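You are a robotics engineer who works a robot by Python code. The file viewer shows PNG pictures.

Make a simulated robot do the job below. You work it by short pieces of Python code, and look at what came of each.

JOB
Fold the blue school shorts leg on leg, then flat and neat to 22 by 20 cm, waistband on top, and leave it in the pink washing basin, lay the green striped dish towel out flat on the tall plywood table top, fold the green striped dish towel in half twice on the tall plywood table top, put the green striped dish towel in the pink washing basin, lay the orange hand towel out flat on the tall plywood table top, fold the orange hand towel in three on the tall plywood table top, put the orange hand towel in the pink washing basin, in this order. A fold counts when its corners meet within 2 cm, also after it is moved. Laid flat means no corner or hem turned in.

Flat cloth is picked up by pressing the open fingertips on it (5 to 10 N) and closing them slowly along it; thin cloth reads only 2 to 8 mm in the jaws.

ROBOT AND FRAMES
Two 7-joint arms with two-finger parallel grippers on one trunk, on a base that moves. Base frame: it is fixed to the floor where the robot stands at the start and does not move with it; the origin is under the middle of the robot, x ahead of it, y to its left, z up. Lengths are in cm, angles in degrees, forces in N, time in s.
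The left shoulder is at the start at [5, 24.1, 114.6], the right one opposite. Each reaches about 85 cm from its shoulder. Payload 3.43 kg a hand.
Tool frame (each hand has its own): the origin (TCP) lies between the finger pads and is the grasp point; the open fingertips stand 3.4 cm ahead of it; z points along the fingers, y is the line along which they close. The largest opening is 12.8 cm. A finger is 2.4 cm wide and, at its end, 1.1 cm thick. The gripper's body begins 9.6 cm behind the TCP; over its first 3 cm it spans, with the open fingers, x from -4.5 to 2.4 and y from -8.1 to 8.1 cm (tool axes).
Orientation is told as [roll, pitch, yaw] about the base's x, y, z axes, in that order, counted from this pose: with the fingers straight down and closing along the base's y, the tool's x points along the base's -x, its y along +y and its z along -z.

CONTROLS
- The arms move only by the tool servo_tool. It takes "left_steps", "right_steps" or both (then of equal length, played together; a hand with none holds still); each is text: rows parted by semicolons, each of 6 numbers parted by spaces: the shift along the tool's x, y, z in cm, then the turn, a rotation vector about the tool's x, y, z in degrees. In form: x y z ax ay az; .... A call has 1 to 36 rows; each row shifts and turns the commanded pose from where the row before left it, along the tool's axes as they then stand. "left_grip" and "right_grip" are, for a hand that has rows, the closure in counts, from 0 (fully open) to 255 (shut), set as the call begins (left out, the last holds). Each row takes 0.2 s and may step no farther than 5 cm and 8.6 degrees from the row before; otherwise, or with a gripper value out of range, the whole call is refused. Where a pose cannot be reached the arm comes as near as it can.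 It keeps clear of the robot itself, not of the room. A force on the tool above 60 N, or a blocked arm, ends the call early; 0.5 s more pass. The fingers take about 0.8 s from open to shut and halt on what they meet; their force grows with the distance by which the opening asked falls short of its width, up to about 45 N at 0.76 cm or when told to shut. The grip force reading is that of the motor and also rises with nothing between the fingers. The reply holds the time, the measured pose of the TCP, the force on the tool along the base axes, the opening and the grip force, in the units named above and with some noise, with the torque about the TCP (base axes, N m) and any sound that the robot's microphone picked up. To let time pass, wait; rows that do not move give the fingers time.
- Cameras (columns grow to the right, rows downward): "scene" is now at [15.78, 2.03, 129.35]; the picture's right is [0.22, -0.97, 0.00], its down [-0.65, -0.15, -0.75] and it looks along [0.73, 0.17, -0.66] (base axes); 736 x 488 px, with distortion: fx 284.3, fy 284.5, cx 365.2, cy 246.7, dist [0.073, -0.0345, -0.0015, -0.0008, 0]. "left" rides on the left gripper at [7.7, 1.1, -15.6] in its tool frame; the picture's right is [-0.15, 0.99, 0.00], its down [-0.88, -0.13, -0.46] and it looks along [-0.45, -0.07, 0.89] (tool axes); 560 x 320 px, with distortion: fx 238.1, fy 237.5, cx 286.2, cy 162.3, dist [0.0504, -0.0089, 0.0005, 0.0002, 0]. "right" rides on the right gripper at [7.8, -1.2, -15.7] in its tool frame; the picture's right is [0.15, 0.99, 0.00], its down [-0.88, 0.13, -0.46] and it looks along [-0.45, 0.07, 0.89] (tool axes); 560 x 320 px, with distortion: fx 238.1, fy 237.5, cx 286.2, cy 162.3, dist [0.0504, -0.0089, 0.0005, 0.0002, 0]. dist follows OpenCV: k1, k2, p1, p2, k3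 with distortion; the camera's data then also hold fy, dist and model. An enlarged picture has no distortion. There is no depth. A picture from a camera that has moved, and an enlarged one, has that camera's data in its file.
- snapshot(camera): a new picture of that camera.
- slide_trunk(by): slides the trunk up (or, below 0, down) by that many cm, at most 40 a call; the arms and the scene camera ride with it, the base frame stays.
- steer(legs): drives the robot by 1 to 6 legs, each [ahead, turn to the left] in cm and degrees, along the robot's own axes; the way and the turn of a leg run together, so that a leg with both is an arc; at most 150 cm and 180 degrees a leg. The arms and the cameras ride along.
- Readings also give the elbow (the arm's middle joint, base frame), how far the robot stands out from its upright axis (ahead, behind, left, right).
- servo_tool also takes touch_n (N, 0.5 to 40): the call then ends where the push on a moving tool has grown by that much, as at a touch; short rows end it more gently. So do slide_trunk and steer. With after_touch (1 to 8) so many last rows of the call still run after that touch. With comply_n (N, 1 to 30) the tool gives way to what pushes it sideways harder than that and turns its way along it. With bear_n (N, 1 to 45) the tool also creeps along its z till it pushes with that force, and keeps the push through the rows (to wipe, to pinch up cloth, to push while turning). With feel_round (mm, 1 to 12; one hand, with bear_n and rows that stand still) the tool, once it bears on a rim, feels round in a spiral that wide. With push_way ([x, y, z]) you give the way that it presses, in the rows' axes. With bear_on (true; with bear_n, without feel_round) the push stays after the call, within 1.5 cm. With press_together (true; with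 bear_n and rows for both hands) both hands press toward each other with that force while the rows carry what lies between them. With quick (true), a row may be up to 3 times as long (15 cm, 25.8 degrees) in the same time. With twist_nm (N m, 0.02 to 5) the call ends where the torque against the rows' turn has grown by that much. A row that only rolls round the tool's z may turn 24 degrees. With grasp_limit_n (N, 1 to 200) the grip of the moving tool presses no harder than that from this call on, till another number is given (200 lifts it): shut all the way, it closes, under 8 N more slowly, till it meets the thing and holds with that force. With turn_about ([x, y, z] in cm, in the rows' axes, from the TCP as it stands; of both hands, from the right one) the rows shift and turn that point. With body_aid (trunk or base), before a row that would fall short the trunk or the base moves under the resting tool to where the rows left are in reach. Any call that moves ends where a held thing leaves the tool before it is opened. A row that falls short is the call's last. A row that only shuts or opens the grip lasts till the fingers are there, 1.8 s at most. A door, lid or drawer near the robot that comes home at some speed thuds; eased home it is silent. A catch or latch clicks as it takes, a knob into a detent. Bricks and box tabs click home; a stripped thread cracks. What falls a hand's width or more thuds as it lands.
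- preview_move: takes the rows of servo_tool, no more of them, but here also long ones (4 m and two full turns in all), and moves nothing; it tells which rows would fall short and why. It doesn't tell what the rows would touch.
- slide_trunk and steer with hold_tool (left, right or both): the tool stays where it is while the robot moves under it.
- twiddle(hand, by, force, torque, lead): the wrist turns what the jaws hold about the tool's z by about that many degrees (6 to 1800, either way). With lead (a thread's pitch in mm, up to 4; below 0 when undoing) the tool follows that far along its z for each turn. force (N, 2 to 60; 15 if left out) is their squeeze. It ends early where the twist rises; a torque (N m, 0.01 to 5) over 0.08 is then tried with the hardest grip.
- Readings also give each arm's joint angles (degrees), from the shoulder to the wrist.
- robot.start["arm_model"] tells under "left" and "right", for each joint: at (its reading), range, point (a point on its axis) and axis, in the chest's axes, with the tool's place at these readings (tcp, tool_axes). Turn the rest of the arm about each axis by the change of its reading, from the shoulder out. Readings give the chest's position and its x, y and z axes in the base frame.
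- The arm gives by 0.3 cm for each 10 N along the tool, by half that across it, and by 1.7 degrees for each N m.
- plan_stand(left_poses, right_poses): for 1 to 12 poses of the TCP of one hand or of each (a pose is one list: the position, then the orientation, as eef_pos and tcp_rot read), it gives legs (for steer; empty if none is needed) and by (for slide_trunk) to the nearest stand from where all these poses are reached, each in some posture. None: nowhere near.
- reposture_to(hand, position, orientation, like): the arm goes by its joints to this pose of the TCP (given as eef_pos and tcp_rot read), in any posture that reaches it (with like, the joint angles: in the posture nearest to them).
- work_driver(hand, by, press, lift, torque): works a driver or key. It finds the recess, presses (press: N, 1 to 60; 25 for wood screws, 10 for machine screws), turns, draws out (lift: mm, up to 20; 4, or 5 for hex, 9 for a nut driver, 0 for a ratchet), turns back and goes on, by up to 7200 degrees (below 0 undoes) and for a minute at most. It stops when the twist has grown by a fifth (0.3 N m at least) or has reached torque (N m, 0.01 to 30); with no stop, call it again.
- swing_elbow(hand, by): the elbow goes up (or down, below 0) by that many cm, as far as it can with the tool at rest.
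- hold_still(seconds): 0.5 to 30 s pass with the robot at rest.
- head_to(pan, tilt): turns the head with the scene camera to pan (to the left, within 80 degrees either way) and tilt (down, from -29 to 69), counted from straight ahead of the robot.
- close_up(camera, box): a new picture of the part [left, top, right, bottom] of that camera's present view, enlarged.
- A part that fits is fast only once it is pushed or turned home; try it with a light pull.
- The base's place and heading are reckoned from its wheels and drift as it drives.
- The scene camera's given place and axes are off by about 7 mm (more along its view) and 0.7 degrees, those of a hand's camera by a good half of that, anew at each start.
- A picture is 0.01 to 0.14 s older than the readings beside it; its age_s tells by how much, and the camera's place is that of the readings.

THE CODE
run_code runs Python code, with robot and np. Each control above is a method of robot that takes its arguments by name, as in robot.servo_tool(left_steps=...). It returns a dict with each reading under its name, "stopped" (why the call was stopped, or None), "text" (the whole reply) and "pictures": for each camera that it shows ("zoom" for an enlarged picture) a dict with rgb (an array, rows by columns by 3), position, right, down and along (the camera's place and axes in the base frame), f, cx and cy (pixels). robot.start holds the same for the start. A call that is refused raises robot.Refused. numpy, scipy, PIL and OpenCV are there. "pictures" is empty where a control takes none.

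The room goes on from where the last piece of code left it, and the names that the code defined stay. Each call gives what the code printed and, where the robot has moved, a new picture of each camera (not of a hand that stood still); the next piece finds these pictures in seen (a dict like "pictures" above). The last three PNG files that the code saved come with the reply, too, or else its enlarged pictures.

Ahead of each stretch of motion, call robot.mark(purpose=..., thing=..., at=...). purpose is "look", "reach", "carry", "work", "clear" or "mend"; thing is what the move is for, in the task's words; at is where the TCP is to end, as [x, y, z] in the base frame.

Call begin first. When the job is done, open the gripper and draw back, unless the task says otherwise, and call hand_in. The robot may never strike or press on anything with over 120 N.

Request:
begin()

```text
The code runs in /workdir/runs/start0.
clock: 0.0
left_eef_pos: [39.3, 29.0, 102.99]
left_tcp_rot: [-0.1, 0.1, -0.1]
left_contact_force: [0.0, 0.0, 0.0]
left_moment: [0.0, 0.0, 0.0]
left_width: 12.8
left_grasp_force: 0.0
left_joint angles: [-26.3, 131.0, 32.7, 113.8, -56.4, 75.9, -139.8]
left_elbow: [15.9, 46.8, 132.8]
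right_eef_pos: [42.75, -10.57, 99.3]
right_tcp_rot: [0.0, 0.0, 0.0]
right_contact_force: [0.0, 0.0, 0.0]
right_moment: [0.0, 0.0, 0.0]
right_width: 12.8
right_grasp_force: 0.1
right_joint angles: [98.4, 31.2, -85.1, 103.4, -80.8, 97.2, -106.9]
right_elbow: [32.2, -38.5, 118.8]
trunk travel left (down, up): [-31.7, 8.4]
robot x, y, heading: [-0.24, -0.3, -0.1]
stands out: [47.0, 28.0, 54.0, 44.0]
chest position: [-0.0, -0.0, 114.62]
chest axes: [[1.0, 0.0, 0.0], [0.0, 1.0, 0.0], [0.0, 0.0, 1.0]]
head pan, tilt: [13.0, 41.5]
at 0 s; pictures: scene, right, left
```

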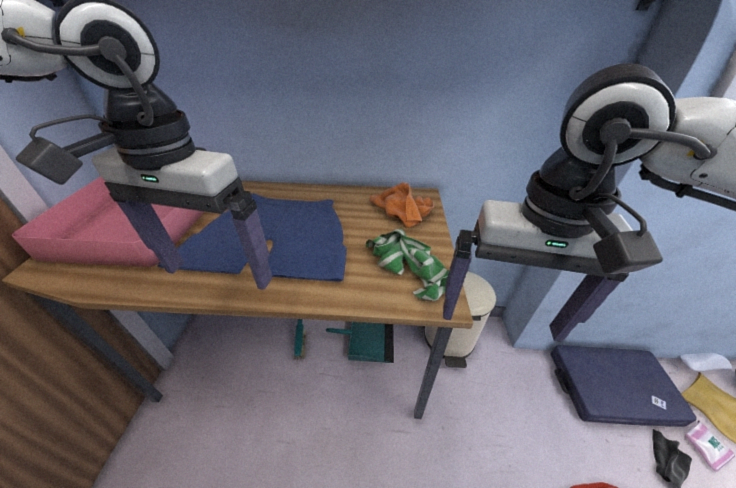

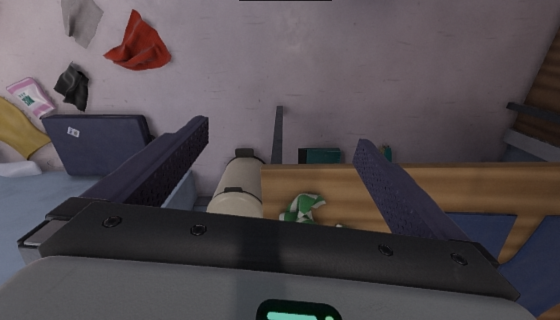

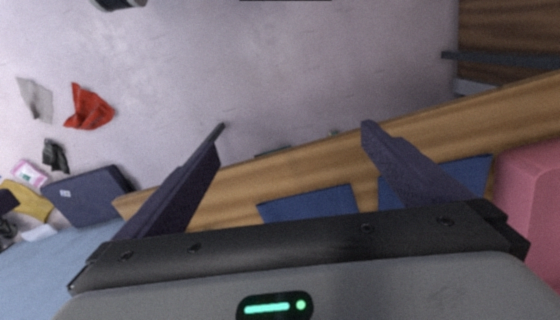

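```python
import numpy as np, cv2
from PIL import Image
s=robot.start
for k,v in s.items():
    if k=='pictures':
        for c,p in v.items():
            print(c,{kk:(vv if kk!='rgb' else vv.shape) for kk,vv in p.items()})
    else: print(k,v)
print([m for m in dir(robot) if not m.startswith('_')])
r=robot.close_up(camera='scene',box=[0,150,250,330])
r=robot.close_up(camera='scene',box=[150,160,400,330])
r=robot.close_up(camera='scene',box=[320,160,520,340])
print({kk:(vv if kk!='rgb' else vv.shape) for kk,vv in r['pictures']['zoom'].items()})
```

```text
stopped None
text clock: 0.0
left_eef_pos: [39.3, 29.0, 102.99]
left_tcp_rot: [-0.1, 0.1, -0.1]
left_contact_force: [0.0, 0.0, 0.0]
left_moment: [0.0, 0.0, 0.0]
left_width: 12.8
left_grasp_force: 0.0
left_joint angles: [-26.3, 131.0, 32.7, 113.8, -56.4, 75.9, -139.8]
left_elbow: [15.9, 46.8, 132.8]
right_eef_pos: [42.75, -10.57, 99.3]
right_tcp_rot: [0.0, 0.0, 0.0]
right_contact_force: [0.0, 0.0, 0.0]
right_moment: [0.0, 0.0, 0.0]
right_width: 12.8
right_grasp_force: 0.1
right_joint angles: [98.4, 31.2, -85.1, 103.4, -80.8, 97.2, -106.9]
right_elbow: [32.2, -38.5, 118.8]
trunk travel left (down, up): [-31.7, 8.4]
robot x, y, heading: [-0.24, -0.3, -0.1]
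stands out: [47.0, 28.0, 54.0, 44.0]
chest position: [-0.0, -0.0, 114.62]
chest axes: [[1.0, 0.0, 0.0], [0.0, 1.0, 0.0], [0.0, 0.0, 1.0]]
head pan, tilt: [13.0, 41.5]
clock 0.0
left_eef_pos [39.3, 29.0, 102.99]
left_tcp_rot [-0.1, 0.1, -0.1]
left_contact_force [0.0, 0.0, 0.0]
left_moment [0.0, 0.0, 0.0]
left_width 12.8
left_grasp_force 0.0
left_joint angles [-26.3, 131.0, 32.7, 113.8, -56.4, 75.9, -139.8]
left_elbow [15.9, 46.8, 132.8]
right_eef_pos [42.75, -10.57, 99.3]
right_tcp_rot [0.0, 0.0, 0.0]
right_contact_force [0.0, 0.0, 0.0]
right_moment [0.0, 0.0, 0.0]
right_width 12.8
right_grasp_force 0.1
right_joint angles [98.4, 31.2, -85.1, 103.4, -80.8, 97.2, -106.9]
right_elbow [32.2, -38.5, 118.8]
trunk travel left (down, up) [-31.7, 8.4]
robot x, y, heading [-0.24, -0.3, -0.1]
stands out [47.0, 28.0, 54.0, 44.0]
chest position [-0.0, -0.0, 114.62]
chest axes [[1.0, 0.0, 0.0], [0.0, 1.0, 0.0], [0.0, 0.0, 1.0]]
head pan, tilt [13.0, 41.5]
scene {'position': array([ 15.78,   2.03, 129.35]), 'right': array([ 0.2249, -0.9744,  0.    ]), 'down': array([-0.6456, -0.149 , -0.749 ]), 'along': array([ 0.7298,  0.1685, -0.6625]), 'f': 284.3, 'cx': 365.2, 'cy': 246.7, 'fy': 284.5, 'dist': array([ 0.073 , -0.0345, -0.0015, -0.0008,  0.    ]), 'model': 'radial', 'age_s': 0.041, 'rgb': (488, 736, 3)}
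right {'position': array([ 34.98, -11.72, 114.98]), 'right': array([-1.465e-01,  9.892e-01,  6.000e-04]), 'down': array([0.8805, 0.1302, 0.4557]), 'along': array([ 0.4507,  0.0674, -0.8901]), 'f': 238.1, 'cx': 286.2, 'cy': 162.3, 'fy': 237.5, 'dist': array([ 0.0504, -0.0089,  0.0005,  0.0002,  0.    ]), 'model': 'radial', 'age_s': 0.038, 'rgb': (320, 560, 3)}
left {'position': array([ 31.58,  30.18, 118.58]), 'right': array([ 0.1483,  0.989 , -0.002 ]), 'down': array([ 0.8812, -0.1311,  0.4543]), 'along': array([ 0.449 , -0.0691, -0.8908]), 'f': 238.1, 'cx': 286.2, 'cy': 162.3, 'fy': 237.5, 'dist': array([ 0.0504, -0.0089,  0.0005,  0.0002,  0.    ]), 'model': 'radial', 'age_s': 0.04, 'rgb': (320, 560, 3)}
arm_model {'left': {'at': [-26.3, 131.01, 32.67, 113.75, -56.36, 75.87, -139.76], 'range': [[-66.0, 170.0], [-23.0, 147.0], [-147.0, 147.0], [2.0, 144.0], [-164.0, 164.0], [-115.0, 115.0], [-172.0, 172.0]], 'point': [[5.0, 17.67, 0.0], [5.0, 24.11, 0.0], [7.7, 31.13, 5.47], [15.88, 46.8, 18.22], [24.26, 41.86, 16.95], [39.33, 29.05, 11.97], [39.33, 29.04, 6.47]], 'axis': [[0.0, -1.0, 0.0], [0.8965, 0.0, -0.4431], [-0.2907, -0.7546, -0.5883], [0.2025, 0.5524, -0.8086], [-0.7388, 0.6282, 0.2441], [0.6473, 0.7622, -0.0024], [0.0014, 0.0019, 1.0]], 'slides': [False, False, False, False, False, False, False], 'tcp': [39.3, 29.01, -11.63], 'tool_axes': [[-1.0, 0.0018, 0.0014], [0.0018, 1.0, -0.0019], [-0.0014, -0.0019, -1.0]]}, 'right': {'at': [98.37, 31.16, -85.1, 103.41, -80.82, 97.22, -106.88], 'range': [[-66.0, 170.0], [-23.0, 147.0], [-147.0, 147.0], [2.0, 144.0], [-164.0, 164.0], [-115.0, 115.0], [-172.0, 172.0]], 'point': [[5.0, -17.68, 0.0], [5.0, -24.12, 0.0], [12.87, -28.93, 1.16], [32.24, -38.45, 4.18], [36.88, -29.95, 5.71], [42.75, -10.58, 8.29], [42.75, -10.58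, 2.79]], 'axis': [[0.0, -1.0, 0.0], [0.1456, 0.0, -0.9893], [0.8466, -0.5175, 0.1246], [-0.1887, -0.0731, 0.9793], [0.2878, 0.9493, 0.1263], [-0.957, 0.2901, 0.0001], [0.0001, 0.0007, -1.0]], 'slides': [False, False, False, False, False, False, False], 'tcp': [42.75, -10.57, -15.31], 'tool_axes': [[-1.0, -0.0003, -0.0001], [-0.0003, 1.0, 0.0007], [0.0001, 0.0007, -1.0]]}}
['Refused', 'start']
{'position': array([ 15.78,   2.03, 129.35]), 'right': array([ 0.2249, -0.9744,  0.    ]), 'down': array([-0.6456, -0.149 , -0.749 ]), 'along': array([ 0.7298,  0.1685, -0.6625]), 'f': 775.7, 'cx': 221.8, 'cy': 233.9, 'age_s': 0.041, 'rgb': (486, 736, 3)}
at 0 s; pictures: 002_zoom.png, 003_zoom.png, 004_zoom.png
```

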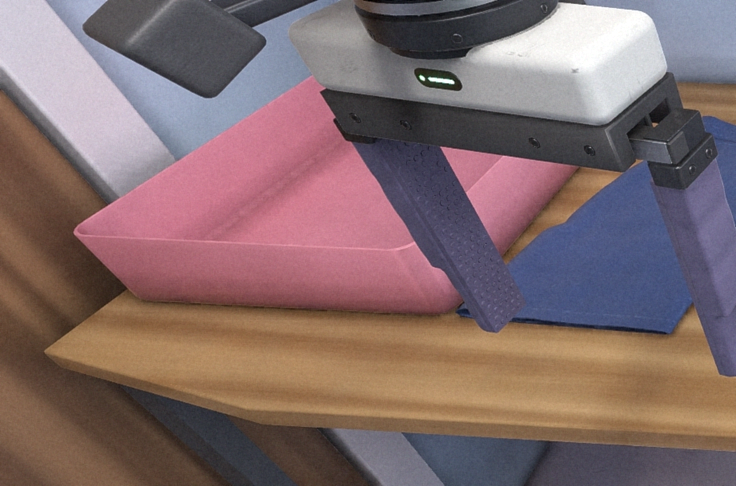

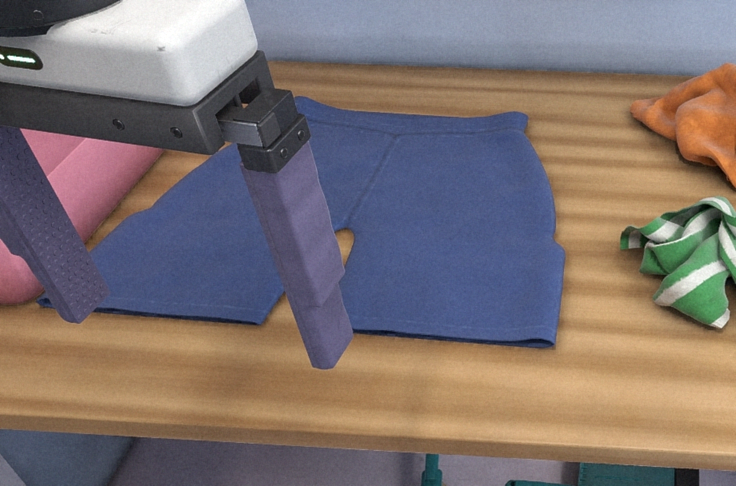

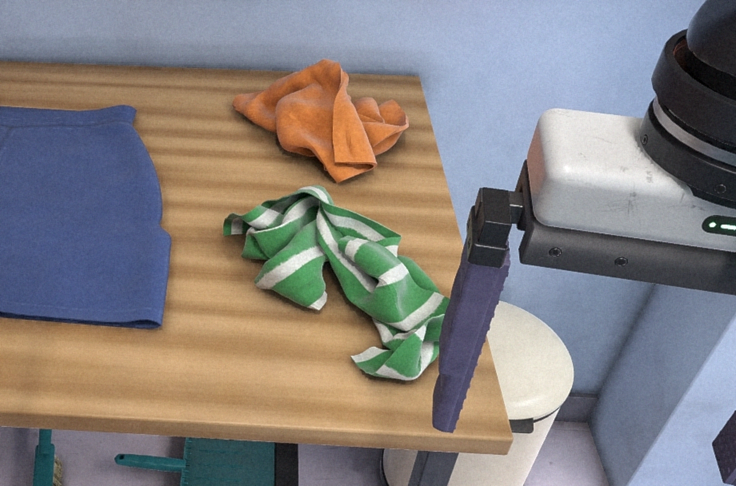

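```python
from scipy.spatial.transform import Rotation as Rot
def ray(p,uv):
    uv=np.atleast_2d(np.array(uv,float))
    f=p['f'];fy=p.get('fy',f)
    if p.get('dist') is not None:
        K=np.array([[f,0,p['cx']],[0,fy,p['cy']],[0,0,1]])
        n=cv2.undistortPoints(uv.reshape(-1,1,2),K,np.array(p['dist'],float)).reshape(-1,2)
    else:
        n=np.c_[(uv[:,0]-p['cx'])/f,(uv[:,1]-p['cy'])/fy]
    d=n[:,:1]*np.array(p['right'])+n[:,1:]*np.array(p['down'])+np.array(p['along'])
    return d/np.linalg.norm(d,axis=1,keepdims=True)
def onz(p,uv,z):
    d=ray(p,uv);o=np.array(p['position'])
    return o+d*((z-o[2])/d[:,2:3])
def proj(p,P):
    P=np.atleast_2d(np.array(P,float))-np.array(p['position'])
    x=P@np.array(p['right']);y=P@np.array(p['down']);z=P@np.array(p['along'])
    x=x/z;y=y/z
    if p.get('dist') is not None:
        k1,k2,p1,p2,k3=p['dist'];r2=x*x+y*y
        g=1+k1*r2+k2*r2*r2+k3*r2**3
        x,y=x*g+2*p1*x*y+p2*(r2+2*x*x),y*g+p1*(r2+2*y*y)+2*p2*x*y
    return np.c_[x*p['f']+p['cx'],y*p.get('fy',p['f'])+p['cy']]
def tri(obs):
    A=np.zeros((3,3));b=np.zeros(3)
    for p,uv in obs:
        d=ray(p,uv)[0];M=np.eye(3)-np.outer(d,d);A+=M;b+=M@np.array(p['position'])
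    X=np.linalg.solve(A,b)
    res=[np.linalg.norm(np.cross(X-np.array(p['position']),ray(p,uv)[0])) for p,uv in obs]
    return X.round(2),np.round(res,2)
def zoom(cam,box):
    return robot.close_up(camera=cam,box=[int(b) for b in box])['pictures']['zoom']
zs=zoom('scene',[400,260,520,340]);zr=zoom('right',[230,140,370,230]);zl=zoom('left',[80,160,220,250])
```

```text
at 0 s; pictures: 005_zoom.png, 006_zoom.png, 007_zoom.png
```

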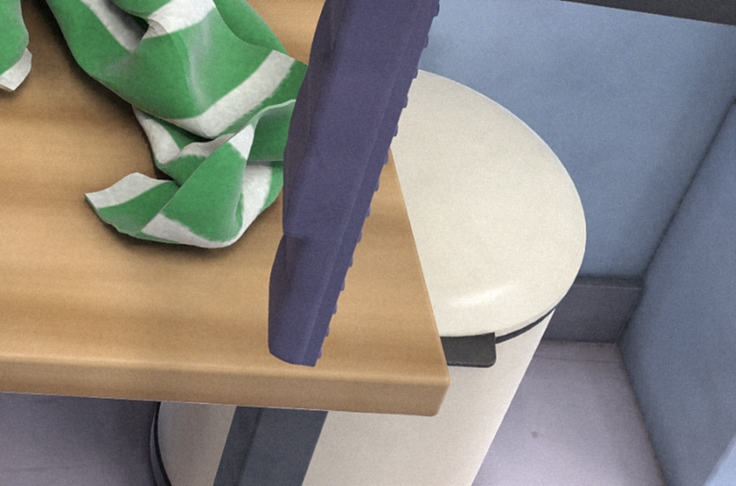

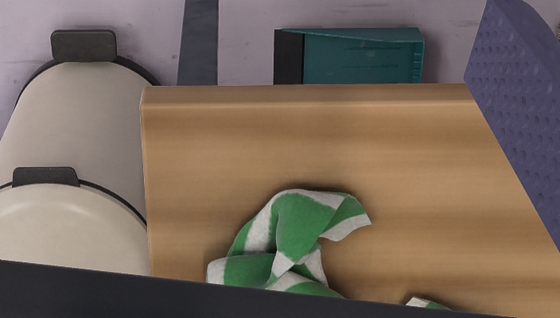

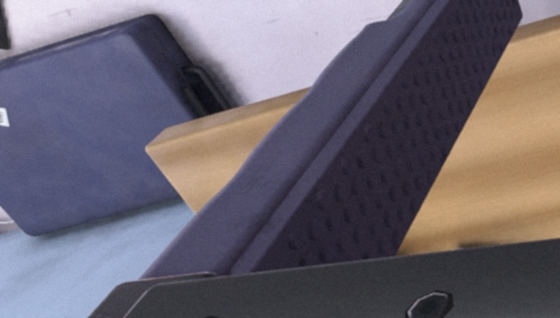

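```python
print(tri([(zs,(448,376)),(zr,(140,104)),(zl,(145,149))]))
print(tri([(zr,(140,104)),(zl,(145,149))]))
print(tri([(zs,(448,376)),(zr,(140,104))]))
print(tri([(zs,(86,195)),(zr,(371,224))]))
def topdown(p,z,xr,yr,s=8,grid=5,fn=None):
    # image up = +x, image left = +y
    H=int((xr[1]-xr[0])*s);W=int((yr[1]-yr[0])*s)
    xs=xr[1]-(np.arange(H)+.5)/s;ys=yr[1]-(np.arange(W)+.5)/s
    X,Y=np.meshgrid(xs,ys,indexing='ij')
    P=np.c_[X.ravel(),Y.ravel(),np.full(X.size,z)]
    uv=proj(p,P).astype(np.float32)
    dz=(P-np.array(p['position']))@np.array(p['along'])
    nn=np.linalg.norm(P-np.array(p['position']),axis=1)
    uv[(dz/nn)<0.5]=-10
    im=cv2.remap(np.ascontiguousarray(p['rgb']),uv[:,0].reshape(H,W),uv[:,1].reshape(H,W),cv2.INTER_CUBIC)
    if grid:
        ov=im.copy()
        for x in np.arange(np.ceil(xr[0]/grid)*grid,xr[1],grid):
            v=int((xr[1]-x)*s);cv2.line(ov,(0,v),(W,v),(255,255,255),1)
        for y in np.arange(np.ceil(yr[0]/grid)*grid,yr[1],grid):
            u=int((yr[1]-y)*s);cv2.line(ov,(u,0),(u,H),(255,255,255),1)
        im=cv2.addWeighted(ov,0.25,im,0.75,0)
        for x in np.arange(np.ceil(xr[0]/grid)*grid,xr[1],grid):
            v=int((xr[1]-x)*s);cv2.putText(im,'%d'%x,(0,v+4),0,0.4,(255,255,0),1)
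        for y in np.arange(np.ceil(yr[0]/grid)*grid,yr[1],grid):
            u=int((yr[1]-y)*s);cv2.putText(im,'%d'%y,(u-8,12),0,0.4,(255,255,0),1)
    if fn: Image.fromarray(im).save(fn)
    return im
```

```text
(array([ 57.98, -13.39,  73.89]), array([0.48, 0.08, 0.4 ]))
(array([ 58.1 , -13.41,  74.15]), array([0.15, 0.15]))
(array([ 58.93, -13.6 ,  72.08]), array([0.17, 0.17]))
(array([63.8 ,  0.92, 73.69]), array([0.5, 0.5]))
at 0 s; pictures: none, as the robot has not moved
```

```python
S0=robot.start['pictures']['scene']
topdown(S0,74,(45,125),(-25,125),s=7,fn='td.png');
```

```text
at 0 s; pictures: td.png
```

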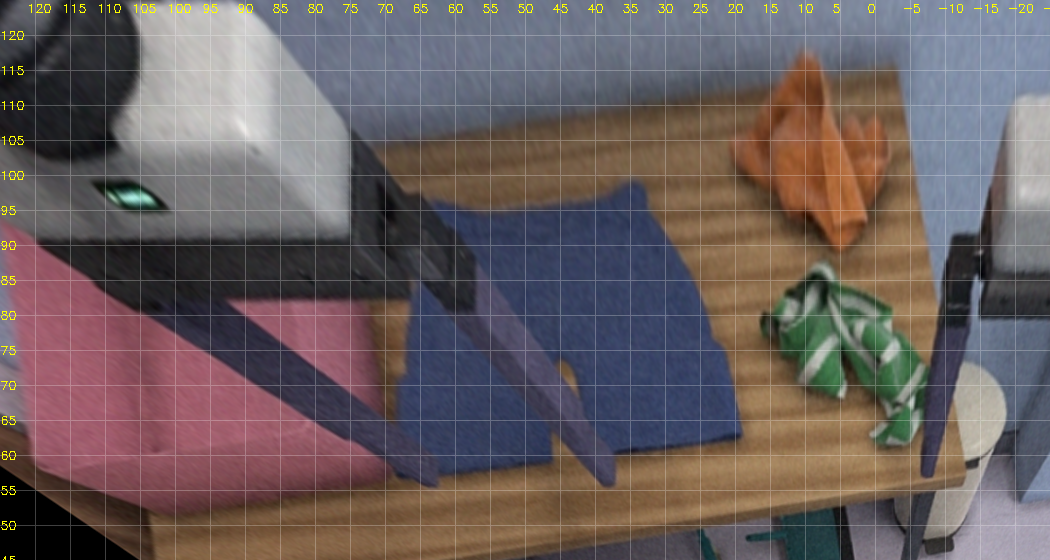

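```python
robot.mark(purpose='look',thing='tall plywood table top',at=[39.3,29.0,103.0])
r=robot.head_to(pan=25,tilt=66)
print(r['text'])
```

```text
clock: 1.3
left_eef_pos: [39.3, 29.01, 102.99]
left_tcp_rot: [-0.1, 0.1, -0.1]
left_contact_force: [0.1, 0.0, 0.0]
left_moment: [0.01, 0.02, -0.01]
left_width: 12.8
left_grasp_force: 0.1
left_joint angles: [-26.3, 131.0, 32.7, 113.8, -56.4, 75.9, -139.8]
left_elbow: [15.9, 46.8, 132.8]
right_eef_pos: [42.76, -10.57, 99.3]
right_tcp_rot: [0.0, 0.0, 0.0]
right_contact_force: [0.0, 0.0, -0.1]
right_moment: [-0.01, 0.0, 0.0]
right_width: 12.8
right_grasp_force: 0.0
right_joint angles: [98.4, 31.2, -85.1, 103.4, -80.8, 97.2, -106.9]
right_elbow: [32.2, -38.5, 118.8]
trunk travel left (down, up): [-31.7, 8.4]
robot x, y, heading: [-0.24, -0.3, -0.1]
stands out: [47.0, 28.0, 54.0, 44.0]
chest position: [-0.0, -0.0, 114.62]
chest axes: [[1.0, 0.0, 0.0], [0.0, 1.0, 0.0], [0.0, 0.0, 1.0]]
head pan, tilt: [25.1, 65.9]
at 1 s; pictures: scene
```

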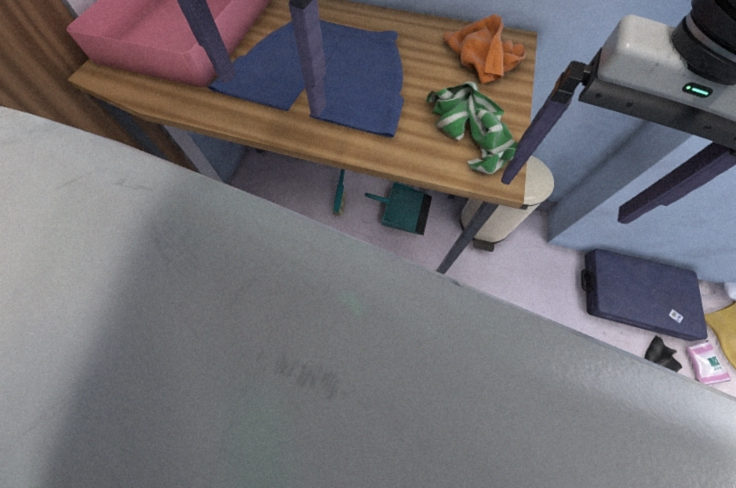

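```python
S1=seen['scene']
print(S1['position'],S1['along'])
print('chest line',onz(S1,[(30,110),(200,175),(368,243),(520,308),(736,400)],74).round(1))
print('front edge S0',onz(S0,[(4,280),(73,302),(200,309),(350,316),(471,321)],74).round(1))
print('far edge S0',onz(S0,[(250,181),(440,190)],74).round(1))
print('S1',onz(S1,[(69,80),(130,105),(300,140),(522,197),(537,33)],74).round(1))
print('leg feet',onz(S0,[(157,400),(418,417),(193,317),(500,317),(360,360),(300,358)],0).round(1))
L0=robot.start['pictures']['left'];R0=robot.start['pictures']['right']
print('base bit',onz(L0,[(120,9)],0).round(1),onz(L0,[(120,9)],10).round(1))
print('left cam',onz(L0,[(300,148),(555,78)],74).round(1), onz(L0,[(445,55)],0).round(1))
z1=zoom('scene',[40,0,300,170])
z2=zoom('left',[400,0,560,260])
```

```text
[ 12.69   2.67 126.04] [ 0.3694  0.1729 -0.913 ]
chest line [[ 32.  102.   74. ]
 [ 33.9  52.7  74. ]
 [ 34.7  12.4  74. ]
 [ 34.6 -17.8  74. ]
 [ 34.5 -53.   74. ]]
front edge S0 [[ 43.8 101.7  74. ]
 [ 42.4  78.   74. ]
 [ 46.9  48.4  74. ]
 [ 52.6  14.1  74. ]
 [ 57.5 -12.7  74. ]]
far edge S0 [[104.2  68.5  74. ]
 [114.3  -4.1  74. ]]
S1 [[ 43.8 101.4  74. ]
 [ 43.7  80.8  74. ]
 [ 52.2  38.2  74. ]
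 [ 58.4 -12.8  74. ]
 [114.8  -3.7  74. ]]
leg feet [[ 44.5  97.8   0. ]
 [ 61.8  -9.3   0. ]
 [ 83.4 110.6   0. ]
 [119.5 -47.4   0. ]
 [ 79.3  19.2   0. ]
 [ 74.1  47.1   0. ]]
base bit [[ 11.3 -36.    0. ]] [[ 13.  -30.4  10. ]]
left cam [[51.2 30.  74. ]
 [44.8 74.4 74. ]] [[48.7 98.6  0. ]]
at 1 s; pictures: 010_zoom.png, 011_zoom.png
```

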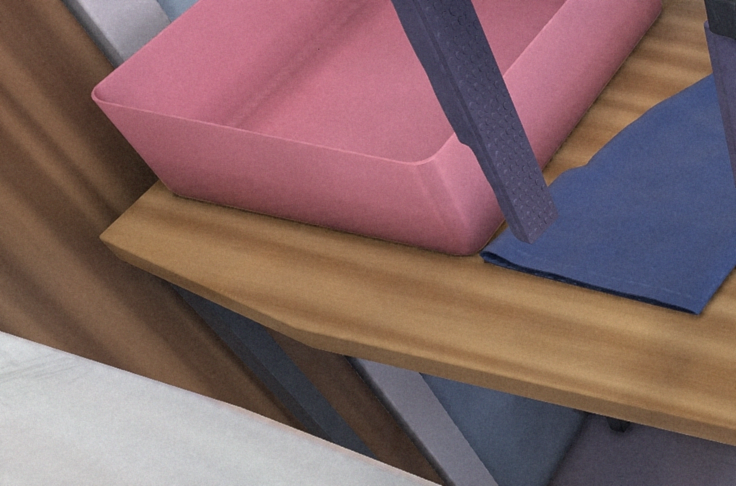

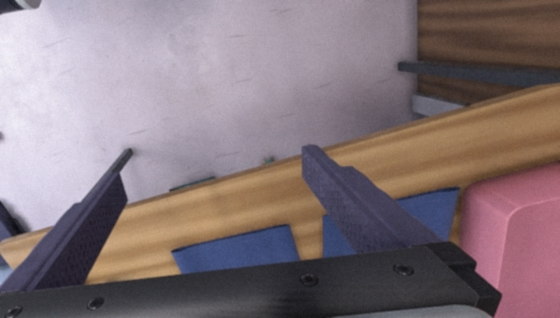

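```python
z=zoom('left',[70,0,190,68])
print(onz(L0,[(0,0),(140,0),(280,4),(420,0),(559,0)],0).round(1))
print(onz(L0,[(0,0),(140,0),(280,4),(420,0),(559,0)],30).round(1))
from scipy.optimize import least_squares
AM=robot.start['arm_model']
def fk(hand,q,allp=False):
    m=AM[hand];T=np.eye(4);pts=[]
    for i in range(7):
        a=np.array(m['axis'][i]);a=a/np.linalg.norm(a);p=np.array(m['point'][i])
        pts.append(T[:3,:3]@p+T[:3,3])
        R=Rot.from_rotvec(a*np.radians(q[i]-m['at'][i])).as_matrix()
        E=np.eye(4);E[:3,:3]=R;E[:3,3]=p-R@p
        T=T@E
    P=T[:3,:3]@np.array(m['tcp'])+T[:3,3];R=T[:3,:3]@np.array(m['tool_axes']).T
    return (P,R,np.array(pts)) if allp else (P,R)
for h in ('left','right'):
    P,R,pts=fk(h,[0,0,0,2,0,0,0],True);print(h,P.round(1),R.round(2),pts.round(1))
R_DOWN=np.diag([-1.,1,-1])
def rpy2R(r): return Rot.from_euler('xyz',r,degrees=True).as_matrix()@R_DOWN
def R2rpy(R): return Rot.from_matrix(R@R_DOWN.T).as_euler('xyz',degrees=True)
print(rpy2R([-0.1,0.1,-0.1]).T.round(4))
```

```text
[[  2.6 -80.9   0. ]
 [  9.4 -26.6   0. ]
 [ 18.5  29.3   0. ]
 [ 26.2  85.5   0. ]
 [ 35.5 138.8   0. ]]
[[  9.9 -52.8  30. ]
 [ 15.  -12.3  30. ]
 [ 21.8  29.5  30. ]
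 [ 27.6  71.5  30. ]
 [ 34.5 111.3  30. ]]
left [  6.9  24.1 -84.6] [[-1.   -0.    0.03]
 [-0.    1.   -0.  ]
 [-0.03 -0.   -1.  ]] [[  5.   17.7   0. ]
 [  5.   24.1   0. ]
 [  5.   24.1  -9.3]
 [  7.   24.1 -31. ]
 [  5.3  24.1 -40.7]
 [  6.   24.1 -61.1]
 [  6.2  24.1 -66.6]]
right [  6.9 -24.1 -84.6] [[-1.   -0.    0.03]
 [-0.    1.    0.  ]
 [-0.03  0.   -1.  ]] [[  5.  -17.7   0. ]
 [  5.  -24.1   0. ]
 [  5.  -24.1  -9.3]
 [  7.  -24.1 -31. ]
 [  5.3 -24.1 -40.7]
 [  6.1 -24.1 -61.1]
 [  6.2 -24.1 -66.5]]
[[-1.      0.0017  0.0017]
 [ 0.0017  1.     -0.0017]
 [-0.0017 -0.0017 -1.    ]]
at 1 s; pictures: 012_zoom.png
```

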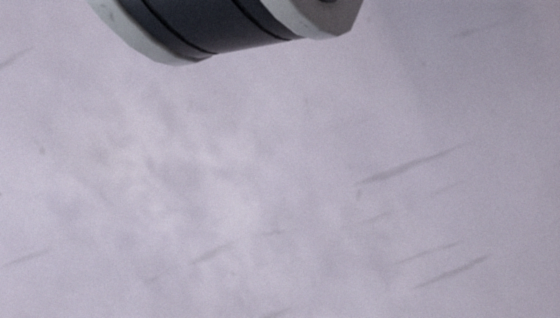

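```python
ST=dict(r)  # last readings
def pose(h,st=None):
    st=st or ST
    return np.array(st[h+'_eef_pos'],float),rpy2R(st[h+'_tcp_rot'])
def torows(P0,R0,poses):
    out=[]
    for P,R in poses:
        d=R0.T@(np.array(P)-P0);w=Rot.from_matrix(R0.T@R).as_rotvec(degrees=True)
        out.append(np.r_[d,w]);P0,R0=np.array(P,float),R
    return np.array(out)
def txt(rows): return '; '.join(' '.join('%.3f'%v for v in r_) for r_ in rows)
P,R=pose('left')
for zt in (80,70,60,50):
    ps=[([42,0,zt],rpy2R([0,0,-90]))]+[([x,0,zt],rpy2R([0,0,-90])) for x in range(40,10,-2)]
    try:
        pr=robot.preview_move(left_steps=txt(torows(P,R,[([40,25,zt],rpy2R([0,0,-90]))]+ps)))
        print(zt,pr['text'])
    except robot.Refused as e: print(e)
print(pr.keys())
```

```text
80 left hand would fall short: row 1, 2, 3, 4, 5, 6, 7, 8, 9, 10, 11, 12, 13, 14, 15, 16, 17 (row 1: joint 1, 7 at its end (1 is at the shoulder); short by 10.6 cm and 42.0 degrees; no clear posture reaches the last pose from here; it does with the base -10.0 cm ahead and 0.0 to the left; with body_aid the robot looks for a place from which the rows are in reach)
70 left hand would fall short: row 1, 2, 3, 4, 5, 6, 7, 8, 9, 10, 11, 12, 13, 14, 15, 16, 17 (row 1: joint 1, 7 at its end (1 is at the shoulder); short by 14.7 cm and 40.0 degrees; no clear posture reaches the last pose from here; it does with the base -10.0 cm ahead and 0.0 to the left; with body_aid the robot looks for a place from which the rows are in reach)
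60 left hand would fall short: row 1, 2, 3, 4, 5, 6, 7, 8, 9, 10, 11, 12, 13, 14, 15, 16, 17 (row 1: joint 1, 7 at its end (1 is at the shoulder); short by 16.6 cm and 35.0 degrees; no clear posture reaches the last pose from here; it does with the base -10.0 cm ahead and 0.0 to the left and the trunk moved by -15.0; with body_aid the robot looks for a place from which the rows are in reach)
50 left hand would fall short: row 1, 2, 3, 4, 5, 6, 7, 8, 9, 10, 11, 12, 13, 14, 15, 16, 17 (row 1: joint 1, 2 at its end (1 is at the shoulder); short by 25.0 cm and 42.0 degrees; no clear posture reaches the last pose from here; it does with the base -20.0 cm ahead and 0.0 to the left; with body_aid the robot looks for a place from which the rows are in reach)
dict_keys(['stopped', 'text', 'left hand would fall short', 'pictures'])
at 1 s; pictures: scene
```

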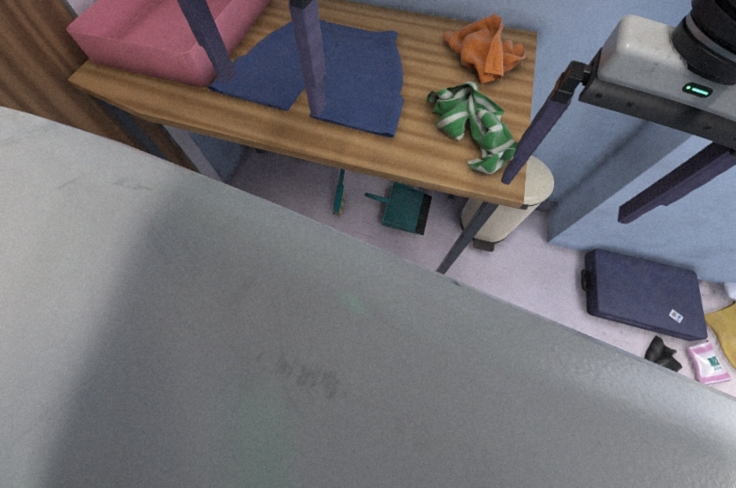

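```python
def prev(h,poses):
    P,R=pose(h)
    try: return robot.preview_move(**{h+'_steps':txt(torows(P,R,poses))})['text']
    except robot.Refused as e: return 'REFUSED '+str(e)
for zt in (80,70,60,50):
  for yaw in (0,90):
    Rr=rpy2R([0,0,yaw])
    xs=list(range(40,10,-2))
    print(zt,yaw,prev('right',[([42,-5,zt],Rr)]+[([x,-3,zt],Rr) for x in xs]))
print(list(enumerate(xs,2)))
```

```text
80 0 right hand would fall short: row 11, 12, 13, 14, 15, 16 (row 11: the arm would meet the robot's body; short by 1.9 cm and 0.0 degrees; no clear posture reaches the last pose from here; it does with the base -10.0 cm ahead and 0.0 to the left and the trunk moved by -30.0; with body_aid the robot looks for a place from which the rows are in reach)
80 90 right hand would fall short: row 1, 2, 3, 4, 12, 13, 14, 15, 16 (row 1: joint 7 at its end (1 is at the shoulder); short by 4.3 cm and 19.0 degrees; no clear posture reaches the last pose from here; it does with the base -10.0 cm ahead and 0.0 to the left; with body_aid the robot looks for a place from which the rows are in reach)
70 0 right hand would fall short: row 12, 13, 14, 15, 16 (row 12: the arm would meet the robot's body; short by 0.5 cm and 0.0 degrees; no clear posture reaches the last pose from here; it does with the base -10.0 cm ahead and 0.0 to the left; with body_aid the robot looks for a place from which the rows are in reach)
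70 90 right hand would fall short: row 1, 2, 3, 4, 13, 14, 15, 16 (row 1: joint 7 at its end (1 is at the shoulder); short by 6.1 cm and 18.0 degrees; no clear posture reaches the last pose from here; it does with the base -10.0 cm ahead and 0.0 to the left; with body_aid the robot looks for a place from which the rows are in reach)
60 0 right hand would fall short: row 12, 13, 14, 15, 16 (row 12: the arm would meet the robot's body; short by 0.8 cm and 0.0 degrees; no clear posture reaches the last pose from here; it does with the base -10.0 cm ahead and 0.0 to the left; with body_aid the robot looks for a place from which the rows are in reach)
60 90 right hand would fall short: row 1, 2, 3, 4, 11, 12, 13, 14, 15, 16 (row 1: joint 7 at its end (1 is at the shoulder); short by 8.3 cm and 18.0 degrees; no clear posture reaches the last pose from here; it does with the base -10.0 cm ahead and 0.0 to the left and the trunk moved by -15.0; with body_aid the robot looks for a place from which the rows are in reach)
50 0 right hand would fall short: row 12, 13, 14, 15, 16 (row 12: the arm would meet the robot's body; short by 0.8 cm and 0.0 degrees; no clear posture reaches the last pose from here; it does with the base -10.0 cm ahead and 0.0 to the left; with body_aid the robot looks for a place from which the rows are in reach)
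50 90 right hand would fall short: row 1, 2, 3, 4, 5, 6, 9, 10, 11, 12, 13, 14, 15, 16 (row 1: joint 7 at its end (1 is at the shoulder); short by 12.0 cm and 21.0 degrees; no clear posture reaches the last pose from here; it does with the base -20.0 cm ahead and 0.0 to the left; with body_aid the robot looks for a place from which the rows are in reach)
[(2, 40), (3, 38), (4, 36), (5, 34), (6, 32), (7, 30), (8, 28), (9, 26), (10, 24), (11, 22), (12, 20), (13, 18), (14, 16), (15, 14), (16, 12)]
at 1 s; pictures: scene
```

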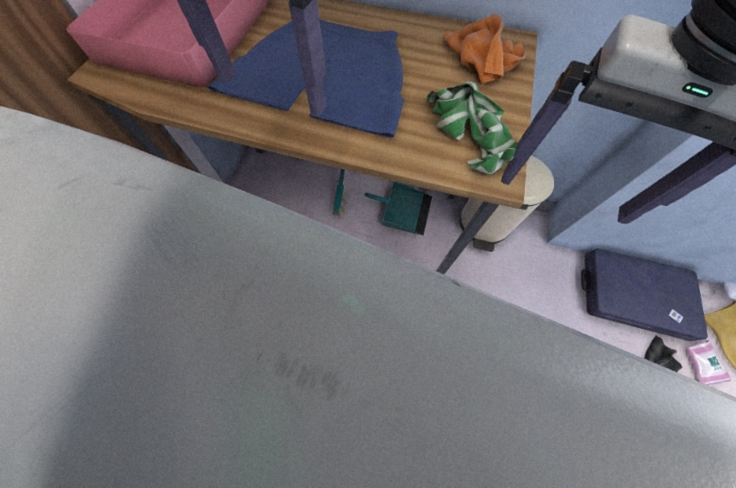

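```python
def _prep(hand):
    m=AM[hand]
    A=np.array(m['axis'],float);A/=np.linalg.norm(A,axis=1,keepdims=True)
    return A,np.array(m['point'],float),np.array(m['at'],float),np.array(m['tcp'],float),np.array(m['tool_axes'],float).T,np.array(m['range'],float)
KM={h:_prep(h) for h in ('left','right')}
def rod(a,t):
    K=np.array([[0,-a[2],a[1]],[a[2],0,-a[0]],[-a[1],a[0],0]]);return np.eye(3)+np.sin(t)*K+(1-np.cos(t))*K@K
def fkj(hand,q):
    A,Pt,at,tcp,TA,rg=KM[hand];R=np.eye(3);t=np.zeros(3);ax=[];pt=[]
    for i in range(7):
        ax.append(R@A[i]);pt.append(R@Pt[i]+t)
        Ri=rod(A[i],np.radians(q[i]-at[i]));t=R@(Pt[i]-Ri@Pt[i])+t;R=R@Ri
    P=R@tcp+t;ax=np.array(ax);pt=np.array(pt)
    J=np.r_[np.cross(ax,P-pt).T,ax.T*20]
    return P,R@TA,J,pt
def ik(hand,P,R,q0,it=60,cent=0.15):
    rg=KM[hand][5];q=np.array(q0,float);mid=rg.mean(1);half=(rg[:,1]-rg[:,0])/2
    for k in range(it):
        p,r_,J,pt=fkj(hand,q)
        e=np.r_[P-p,20*Rot.from_matrix(R@r_.T).as_rotvec()]
        n=np.linalg.norm(e)
        if n>8:e=e*8/n
        Ji=J.T@np.linalg.inv(J@J.T+1.0*np.eye(6))
        s=(q-mid)/half;g=-(s**5)*cent*(k<it-8)
        dq=Ji@e+(np.eye(7)-np.linalg.pinv(J)@J)@g
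        q=np.clip(q+np.degrees(dq),rg[:,0],rg[:,1])
    p,r_,J,pt=fkj(hand,q)
    return q,np.linalg.norm(P-p),np.degrees(np.linalg.norm(Rot.from_matrix(R@r_.T).as_rotvec())),pt[3]
def w2c(P,R,stand):
    x,y,hd,cz=stand;Rz=Rot.from_euler('z',hd,degrees=True).as_matrix()
    return Rz.T@(np.array(P,float)-[x,y,cz]),Rz.T@R
qR=np.array(ST['right_joint angles']);
np.set_printoptions(suppress=True,linewidth=160)
for P in ([35,-20,77],[50,-20,77],[58,-20,77],[45,5,77]):
  for yaw in (-90,-45,0,45,90):
    q,e,a,el=ik('right',*w2c(P,rpy2R([0,0,yaw]),(0,0,0,114.6)),qR)
    print(P,yaw,q.round(),round(e,1),round(a),el.round())
print(fk('left',qR)[0],R2rpy(fk('left',qR)[1]))
```

```text
[35, -20, 77] -90 [  71.   52.  -97.  121. -112.   78.  -17.] 0.0 0 [ 24. -47.  -7.]
[35, -20, 77] -45 [  71.   52.  -97.  121. -112.   78.  -62.] 0.0 0 [ 24. -47.  -7.]
[35, -20, 77] 0 [  72.   52.  -98.  121. -111.   77. -107.] 0.0 0 [ 25. -47.  -7.]
[35, -20, 77] 45 [  79.   51. -106.  121. -110.   73. -151.] 0.0 0 [ 26. -47.  -5.]
[35, -20, 77] 90 [ 110.   34. -145.  121.  -98.   45. -172.] 0.0 15 [ 30. -40.   8.]
[50, -20, 77] -90 [  77.   37.  -96.   86. -100.   76.  -39.] 0.0 0 [ 30. -41.  -6.]
[50, -20, 77] -45 [  77.   37.  -96.   86. -100.   75.  -84.] 0.0 0 [ 30. -41.  -6.]
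[50, -20, 77] 0 [  78.   37.  -98.   86.  -99.   75. -129.] 0.0 0 [ 30. -41.  -6.]
[50, -20, 77] 45 [  81.   36. -103.   86.  -96.   72. -172.] 0.0 2 [ 31. -41.  -4.]
[50, -20, 77] 90 [  86.   35. -110.   86.  -92.   67. -172.] 0.0 46 [ 31. -41.  -2.]
[58, -20, 77] -90 [ 77.  25. -95.  59. -95.  76. -54.] 0.0 0 [ 33. -35.  -6.]
[58, -20, 77] -45 [ 77.  25. -95.  59. -95.  76. -99.] 0.0 0 [ 33. -35.  -6.]
[58, -20, 77] 0 [  78.   25.  -96.   59.  -94.   75. -144.] 0.0 0 [ 33. -35.  -6.]
[58, -20, 77] 45 [  80.   25. -100.   60.  -91.   73. -172.] 0.0 17 [ 33. -35.  -5.]
[58, -20, 77] 90 [  80.   25. -100.   60.  -91.   73. -172.] 0.1 62 [ 33. -35.  -5.]
[45, 5, 77] -90 [  78.    1. -100.   73.  -99.   77.  -16.] 0.0 0 [ 35. -23.  -7.]
[45, 5, 77] -45 [  78.    1. -100.   73.  -99.   77.  -61.] 0.0 0 [ 35. -23.  -7.]
[45, 5, 77] 0 [  78.    1. -101.   73.  -98.   76. -106.] 0.0 0 [ 35. -22.  -7.]
[45, 5, 77] 45 [  80.    0. -103.   73.  -96.   75. -150.] 0.0 0 [ 35. -22.  -6.]
[45, 5, 77] 90 [  84.   -1. -108.   73.  -91.   71. -172.] 0.0 23 [ 36. -22.  -4.]
[ 42.77266611  10.56985504 -15.29439794] [-0.08099215 -0.01780417 -0.00581023]
at 1 s; pictures: none, as the robot has not moved
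```

```python
TH=8.7;ZT=74.0
RT=Rot.from_euler('z',TH,degrees=True).as_matrix()
def T2W(p): return RT@np.array(p,float)
def W2T(p): return np.array(p,float)@RT
def hR(yaw=0,pitch=0,roll=0):
    # table-frame hand: yaw about z, pitch>0: fingers lean toward tool -x (ahead), roll>0: fingers point toward tool +y
    return RT@Rot.from_euler('z',yaw,degrees=True).as_matrix()@Rot.from_euler('y',-pitch,degrees=True).as_matrix()@Rot.from_euler('x',roll,degrees=True).as_matrix()@R_DOWN
def tip2tcp(tipT,R): return T2W(tipT)-3.4*R[:,2]
def standW(ub,vb,hd,cz):
    p=T2W([ub,vb,0]);return (p[0],p[1],hd+TH,cz)
def segd(a,b,c,d):
    t=np.linspace(0,1,12)[:,None];A=a+(b-a)*t;B=c+(d-c)*t
    return np.min(np.linalg.norm(A[:,None]-B[None],axis=2))
def evalpath(stand,paths):
    res={};geo={}
    for h,ps in paths.items():
        q=qR.copy();o=[];g=[]
        for tip,R in ps:
            P,Rc=w2c(tip2tcp(tip,R),R,stand)
            q,e,a,el=ik(h,P,Rc,q,it=40);pt=fkj(h,q)[3]
            o.append(np.r_[q,e,a]);g.append([pt[1],pt[3],pt[5],P])
        res[h]=np.array(o);geo[h]=np.array(g)
    dd=None
    if len(paths)==2:
        dd=[min(segd(L[i],L[i+1],Rr[j],Rr[j+1]) for i in range(3) for j in range(3)) for L,Rr in zip(geo['left'],geo['right'])]
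    return res,dd
near=[(66.5,10.3,74),(64,0,83),(64,24,95),(64,48,75)]
far=[(101,18.7,74),(98.5,8.4,83),(98.5,23,88),(98.5,37,75)]
for name,nh,fh,hds in (('R far','left','right',(0,15,30)),('L far','right','left',(0,-15,-30))):
  for hd in hds:
    for vb in (12,18,24,30):
        st=standW(33,vb,hd,108)
        res,dd=evalpath(st,{nh:[(p,hR(0,10)) for p in near],fh:[(p,hR(0,22)) for p in far]})
        print(name,hd,vb,'near elbow',res[nh][:,3].round(),'err',res[nh][:,7:].max(0).round(1),'far elbow',res[fh][:,3].round(),res[fh][:,7:].max(0).round(1),'gap',np.round(dd))
```

```text
R far 0 12 near elbow [116. 101. 133. 139.] err [0. 0.] far elbow [4. 2. 2. 2.] [27.8 19.8] gap [10.  3. 22. 36.]
R far 0 18 near elbow [105.  86. 126. 143.] err [0. 0.] far elbow [37. 69. 42.  2.] [19.6  2.8] gap [12. 11. 21. 36.]
R far 0 24 near elbow [ 92.  71. 118. 144.] err [7.7 8.5] far elbow [51. 74. 56.  6.] [12.7  9.4] gap [12. 12. 21. 33.]
R far 0 30 near elbow [ 76.  57. 107. 143.] err [17.5 18. ] far elbow [59. 76. 66. 32.] [0. 0.] gap [11. 11. 21. 28.]
R far 15 12 near elbow [104.  90. 121. 127.] err [0.8 0.9] far elbow [56. 84. 57. 44.] [7.6 2.3] gap [19. 14. 24. 30.]
R far 15 18 near elbow [ 93.  78. 115. 131.] err [ 9.5 10.8] far elbow [68. 90. 70. 17.] [0. 0.] gap [17. 17. 25. 29.]
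R far 15 24 near elbow [ 80.  68. 107. 132.] err [18.4 19.6] far elbow [76. 93. 80. 50.] [0. 0.] gap [16. 17. 25. 30.]
R far 15 30 near elbow [ 69.  59.  97. 130.] err [27.  27.7] far elbow [81. 95. 87. 65.] [0. 0.] gap [17. 17. 21. 30.]
R far 30 12 near elbow [ 93.  84. 110. 113.] err [10.4 12. ] far elbow [ 80. 101.  81.  39.] [0. 0.] gap [19. 18. 26. 30.]
R far 30 18 near elbow [ 83.  77. 104. 117.] err [18.6 20.4] far elbow [ 88. 106.  91.  61.] [0. 0.] gap [19. 18. 26. 30.]
R far 30 24 near elbow [ 75.  71.  97. 119.] err [26.5 28.2] far elbow [ 94. 108.  98.  75.] [0. 0.] gap [22. 18. 22. 30.]
R far 30 30 near elbow [ 69.  66.  87. 118.] err [34.2 35.5] far elbow [ 98. 108. 103.  86.] [0. 0.] gap [23. 17. 17. 30.]
L far 0 12 near elbow [121. 140.  95.  45.] err [28.8 27.2] far elbow [53. 47. 70. 74.] [0. 0.] gap [26. 27. 18. 13.]
L far 0 18 near elbow [129. 144. 107.  56.] err [18.7 18.3] far elbow [41. 22. 63. 74.] [0. 0.] gap [25. 25. 20. 11.]
L far 0 24 near elbow [135. 144. 118.  70.] err [8.4 8.7] far elbow [10.  9. 52. 70.] [13.7 10.5] gap [23. 33. 20. 12.]
L far 0 30 near elbow [139. 144. 126.  85.] err [0.6 1. ] far elbow [26. 21. 35. 64.] [15.  2.] gap [27. 34. 19. 11.]
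L far -15 12 near elbow [109. 128.  84.  52.] err [37.2 36.2] far elbow [78. 74. 90. 92.] [0. 0.] gap [28. 29. 17. 19.]
L far -15 18 near elbow [117. 132.  97.  59.] err [28.7 28.4] far elbow [70. 62. 85. 92.] [0. 0.] gap [29. 29. 20. 17.]
L far -15 24 near elbow [122. 133. 107.  67.] err [19.6 20. ] far elbow [60. 44. 77. 90.] [0. 0.] gap [29. 29. 24. 16.]
L far -15 30 near elbow [125. 132. 115.  77.] err [10.2 10.9] far elbow [44. 14. 67. 86.] [0.9 0.6] gap [28. 27. 24. 17.]
L far -30 12 near elbow [ 98. 116.  77.  64.] err [43. 43.] far elbow [ 95.  93. 106. 105.] [0. 0.] gap [25. 30. 15. 20.]
L far -30 18 near elbow [105. 119.  87.  66.] err [35.8 36.7] far elbow [ 90.  84. 102. 106.] [0. 0.] gap [29. 30. 17. 21.]
L far -30 24 near elbow [109. 120.  97.  71.] err [28.1 29.3] far elbow [ 82.  72.  96. 105.] [0. 0.] gap [30. 30. 21. 21.]
L far -30 30 near elbow [112. 118. 104.  76.] err [19.8 21. ] far elbow [ 72.  56.  88. 102.] [0. 0.] gap [30. 30. 26. 21.]
at 1 s; pictures: none, as the robot has not moved
```

```python
def ik(hand,P,R,q0,it=50,cent=0.1):
    rg=KM[hand][5];q=np.array(q0,float);mid=rg.mean(1);half=(rg[:,1]-rg[:,0])/2
    for k in range(it):
        p,r_,J,pt=fkj(hand,q)
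        e=np.r_[P-p,20*Rot.from_matrix(R@r_.T).as_rotvec()]
        n=np.linalg.norm(e)
        if n>6:e=e*6/n
        s=(q-mid)/half;g=-(s**7)*cent*(k<it-8)
        free=np.ones(7,bool)
        for _ in range(3):
            Jf=J*free
            Ji=Jf.T@np.linalg.inv(Jf@Jf.T+(4.0 if k<it-8 else 1.)*np.eye(6))
            dq=np.degrees(Ji@e+(np.eye(7)-np.linalg.pinv(Jf)@Jf)@(g*free))
            bad=((q<=rg[:,0]+1e-6)&(dq<0))|((q>=rg[:,1]-1e-6)&(dq>0))
            if not (bad&free).any():break
            free&=~bad
        m=np.abs(dq).max()
        if m>12:dq*=12/m
        q=np.clip(q+dq,rg[:,0],rg[:,1]);q[3]=max(q[3],8)
    p,r_,J,pt=fkj(hand,q)
    return q,np.linalg.norm(P-p),np.degrees(np.linalg.norm(Rot.from_matrix(R@r_.T).as_rotvec())),pt[3]
for name,nh,fh,hd,vb in (('R far','left','right',0,18),('R far','left','right',15,12),('R far','left','right',15,18),('R far','left','right',25,12),('L far','right','left',0,28),('L far','right','left',-15,30)):
        st=standW(33,vb,hd,110)
        res,dd=evalpath(st,{nh:[(p,hR(0,10)) for p in near],fh:[(p,hR(0,25)) for p in far]})
        print(name,hd,vb,'gap',np.round(dd));print(res[nh].round());print(res[fh].round())
```

```text
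R far 0 18 gap [14. 12. 21. 29.]
[[  86.   -3. -104.  104. -107.   81.  -71.    0.    0.]
 [  97.  -21.  -95.   86.  -93.   86.  -72.    0.    0.]
 [ 116.   26.  -88.  128.  -73.   88.  -77.    0.    0.]
 [  84.   83. -106.  142. -117.   73. -116.    0.    0.]]
[[  81.   -5.  -99.   42. -111.   62. -125.    0.    0.]
 [  92.   19.  -98.   74. -107.   69. -121.    0.    0.]
 [  96.   -7.  -96.   49. -103.   75. -122.    0.    0.]
 [  76.  -23.  -90.   32. -124.   59. -119.    3.    9.]]
R far 15 12 gap [19. 14. 24. 28.]
[[  85.   -6. -104.  103. -108.   80.  -83.    0.    0.]
 [  89.  -23.  -90.   91. -101.   92.  -81.    0.    0.]
 [ 111.   23.  -85.  123.  -77.   90.  -94.    0.    0.]
 [  85.   68. -102.  126. -109.   71. -133.    0.    0.]]
[[  83.   12. -101.   59. -114.   66. -109.    0.    0.]
 [  93.   34.  -99.   87. -111.   74. -107.    0.    0.]
 [  97.    8.  -98.   62. -104.   79. -108.    0.    0.]
 [  78.  -23.  -90.   17. -120.   62. -118.    2.    5.]]
R far 15 18 gap [17. 17. 24. 28.]
[[  82.  -16. -102.   92. -108.   82.  -84.    0.    0.]
 [  82.  -23.  -86.   87. -107.   92.  -79.    5.   10.]
 [ 111.   11.  -84.  117.  -77.   90.  -88.    0.    0.]
 [  86.   59. -104.  130. -112.   73. -120.    0.    0.]]
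[[  83.   23. -100.   70. -116.   66. -108.    0.    0.]
 [  93.   44.  -98.   93. -112.   73. -112.    0.    0.]
 [  98.   19.  -98.   75. -106.   79. -107.    0.    0.]
 [  81.  -16.  -99.   26. -110.   67. -116.    0.    0.]]
R far 25 12 gap [20. 17. 25. 29.]
[[  83.  -14. -102.   95. -108.   80.  -92.    0.    0.]
 [  95.  -23.  -94.   92.  -96.   80.  -83.    4.    7.]
 [ 113.   14.  -87.  115.  -76.   86. -103.    0.    0.]
 [  89.   52. -105.  117. -105.   69. -136.    0.    0.]]
[[  83.   29. -101.   75. -118.   69. -100.    0.    0.]
 [  93.   51.  -99.   99. -114.   77. -103.    0.    0.]
 [  98.   25.  -98.   78. -106.   82. -100.    0.    0.]
 [  81.  -12. -100.   24. -110.   68. -112.    0.    0.]]
L far 0 28 gap [24. 27. 20. 11.]
[[  80.   51. -102.  136. -119.   81.  -91.    0.    0.]
 [  94.   80.  -95.  144.  -98.   85. -115.    0.    1.]
 [ 117.   21.  -89.  125.  -73.   87.  -76.    0.    0.]
 [  69.  -23.  -90.   80. -121.   96.  -79.    0.    1.]]
[[  77.  -23.  -90.   18. -117.   60. -132.    1.    2.]
 [  86.  -23.  -90.   34. -116.   65. -119.    3.    9.]
 [  94.   -6.  -93.   49. -106.   77. -122.    0.    0.]
 [  84.   17. -101.   69. -113.   63. -119.    0.    0.]]
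L far -15 30 gap [27. 26. 23. 17.]
[[  83.   37. -102.  124. -114.   78. -103.    0.    0.]
 [  95.   60.  -96.  132.  -98.   82. -122.    0.    0.]
 [ 116.   12.  -88.  117.  -74.   85.  -90.    0.    0.]
 [  67.  -23.  -93.   84. -120.   93.  -83.    5.    7.]]
[[  82.    2. -100.   47. -113.   66. -112.    0.    0.]
 [  88.  -23.  -93.   15. -109.   72. -123.    0.    0.]
 [  97.   16.  -96.   71. -106.   80. -108.    0.    0.]
 [  85.   38. -102.   88. -118.   66. -106.    0.    0.]]
at 1 s; pictures: none, as the robot has not moved
```

```python
nearP=[((66.5,10.3,74),hR(0,0)),((63.5,2,83),hR(0,10,-20)),((63.5,25,95),hR(0,10)),((63.5,49,75),hR(0,10))]
def farP(p): return [((101,18.7,74),hR(0,p)),((98,10.4,83),hR(0,p,-10)),((98,24,88),hR(0,p)),((98,38,75),hR(0,p))]
for hd in (15,25,35):
  for vb in (14,18,22):
    st=standW(35,vb,hd,108)
    res,dd=evalpath(st,{'left':nearP,'right':farP(20)})
    print(hd,vb,'L j2',res['left'][:,1].round(),'j4',res['left'][:,3].round(),'j7',res['left'][:,6].round(),res['left'][:,7:].max(0).round(1),'| R j2',res['right'][:,1].round(),'j4',res['right'][:,3].round(),res['right'][:,7:].max(0).round(1),'gap',np.round(dd))
```

```text
15 14 L j2 [-9. -7. 22. 71.] j4 [ 96. 112. 125. 133.] j7 [ -90.  -75.  -91. -131.] [0. 0.] | R j2 [ 16.  26.  10. -23.] j4 [65. 82. 65. 17.] [1.1 3.3] gap [18. 20. 26. 30.]
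15 18 L j2 [-16. -15.  14.  64.] j4 [ 88. 105. 121. 136.] j7 [ -90.  -75.  -87. -121.] [0. 0.] | R j2 [ 24.  33.  18. -17.] j4 [72. 87. 73. 25.] [0. 0.] gap [17. 18. 26. 30.]
15 22 L j2 [-23. -22.   6.  56.] j4 [ 79.  97. 116. 137.] j7 [ -92.  -76.  -84. -111.] [0. 0.] | R j2 [31. 40. 25. -4.] j4 [77. 92. 80. 46.] [0. 0.] gap [15. 15. 26. 31.]
25 14 L j2 [-18. -15.  13.  55.] j4 [ 87. 106. 118. 124.] j7 [ -98.  -84.  -99. -134.] [0. 0.] | R j2 [34. 43. 27. -5.] j4 [80. 94. 80. 37.] [0. 0.] gap [18. 18. 27. 31.]
25 18 L j2 [-23. -23.   5.  49.] j4 [ 83.  99. 114. 127.] j7 [-100.  -85.  -95. -125.] [0.4 1.4] | R j2 [41. 50. 34.  6.] j4 [85. 99. 87. 54.] [0. 0.] gap [17. 15. 27. 31.]
25 22 L j2 [-23. -23.  -2.  42.] j4 [ 81.  96. 109. 128.] j7 [ -94.  -84.  -92. -116.] [4.1 7. ] | R j2 [47. 57. 41. 14.] j4 [ 90. 103.  93.  65.] [0. 0.] gap [19. 15. 25. 31.]
35 14 L j2 [-23. -23.   4.  40.] j4 [ 85. 100. 111. 115.] j7 [-108.  -93. -107. -139.] [0.9 3. ] | R j2 [51. 60. 43. 15.] j4 [ 92. 105.  92.  60.] [0. 0.] gap [19. 15. 28. 31.]
35 18 L j2 [-23. -23.  -3.  35.] j4 [ 84.  99. 107. 117.] j7 [-101.  -91. -103. -130.] [4.9 8.2] | R j2 [58. 67. 50. 24.] j4 [ 97. 109.  98.  71.] [0. 0.] gap [20. 15. 25. 31.]
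35 22 L j2 [-23. -23.  -9.  29.] j4 [ 84.  99. 103. 119.] j7 [-101.  -87. -101. -122.] [ 7.3 11.5] | R j2 [64. 74. 58. 31.] j4 [101. 112. 104.  80.] [0. 0.] gap [21. 15. 22. 31.]
at 1 s; pictures: none, as the robot has not moved
```

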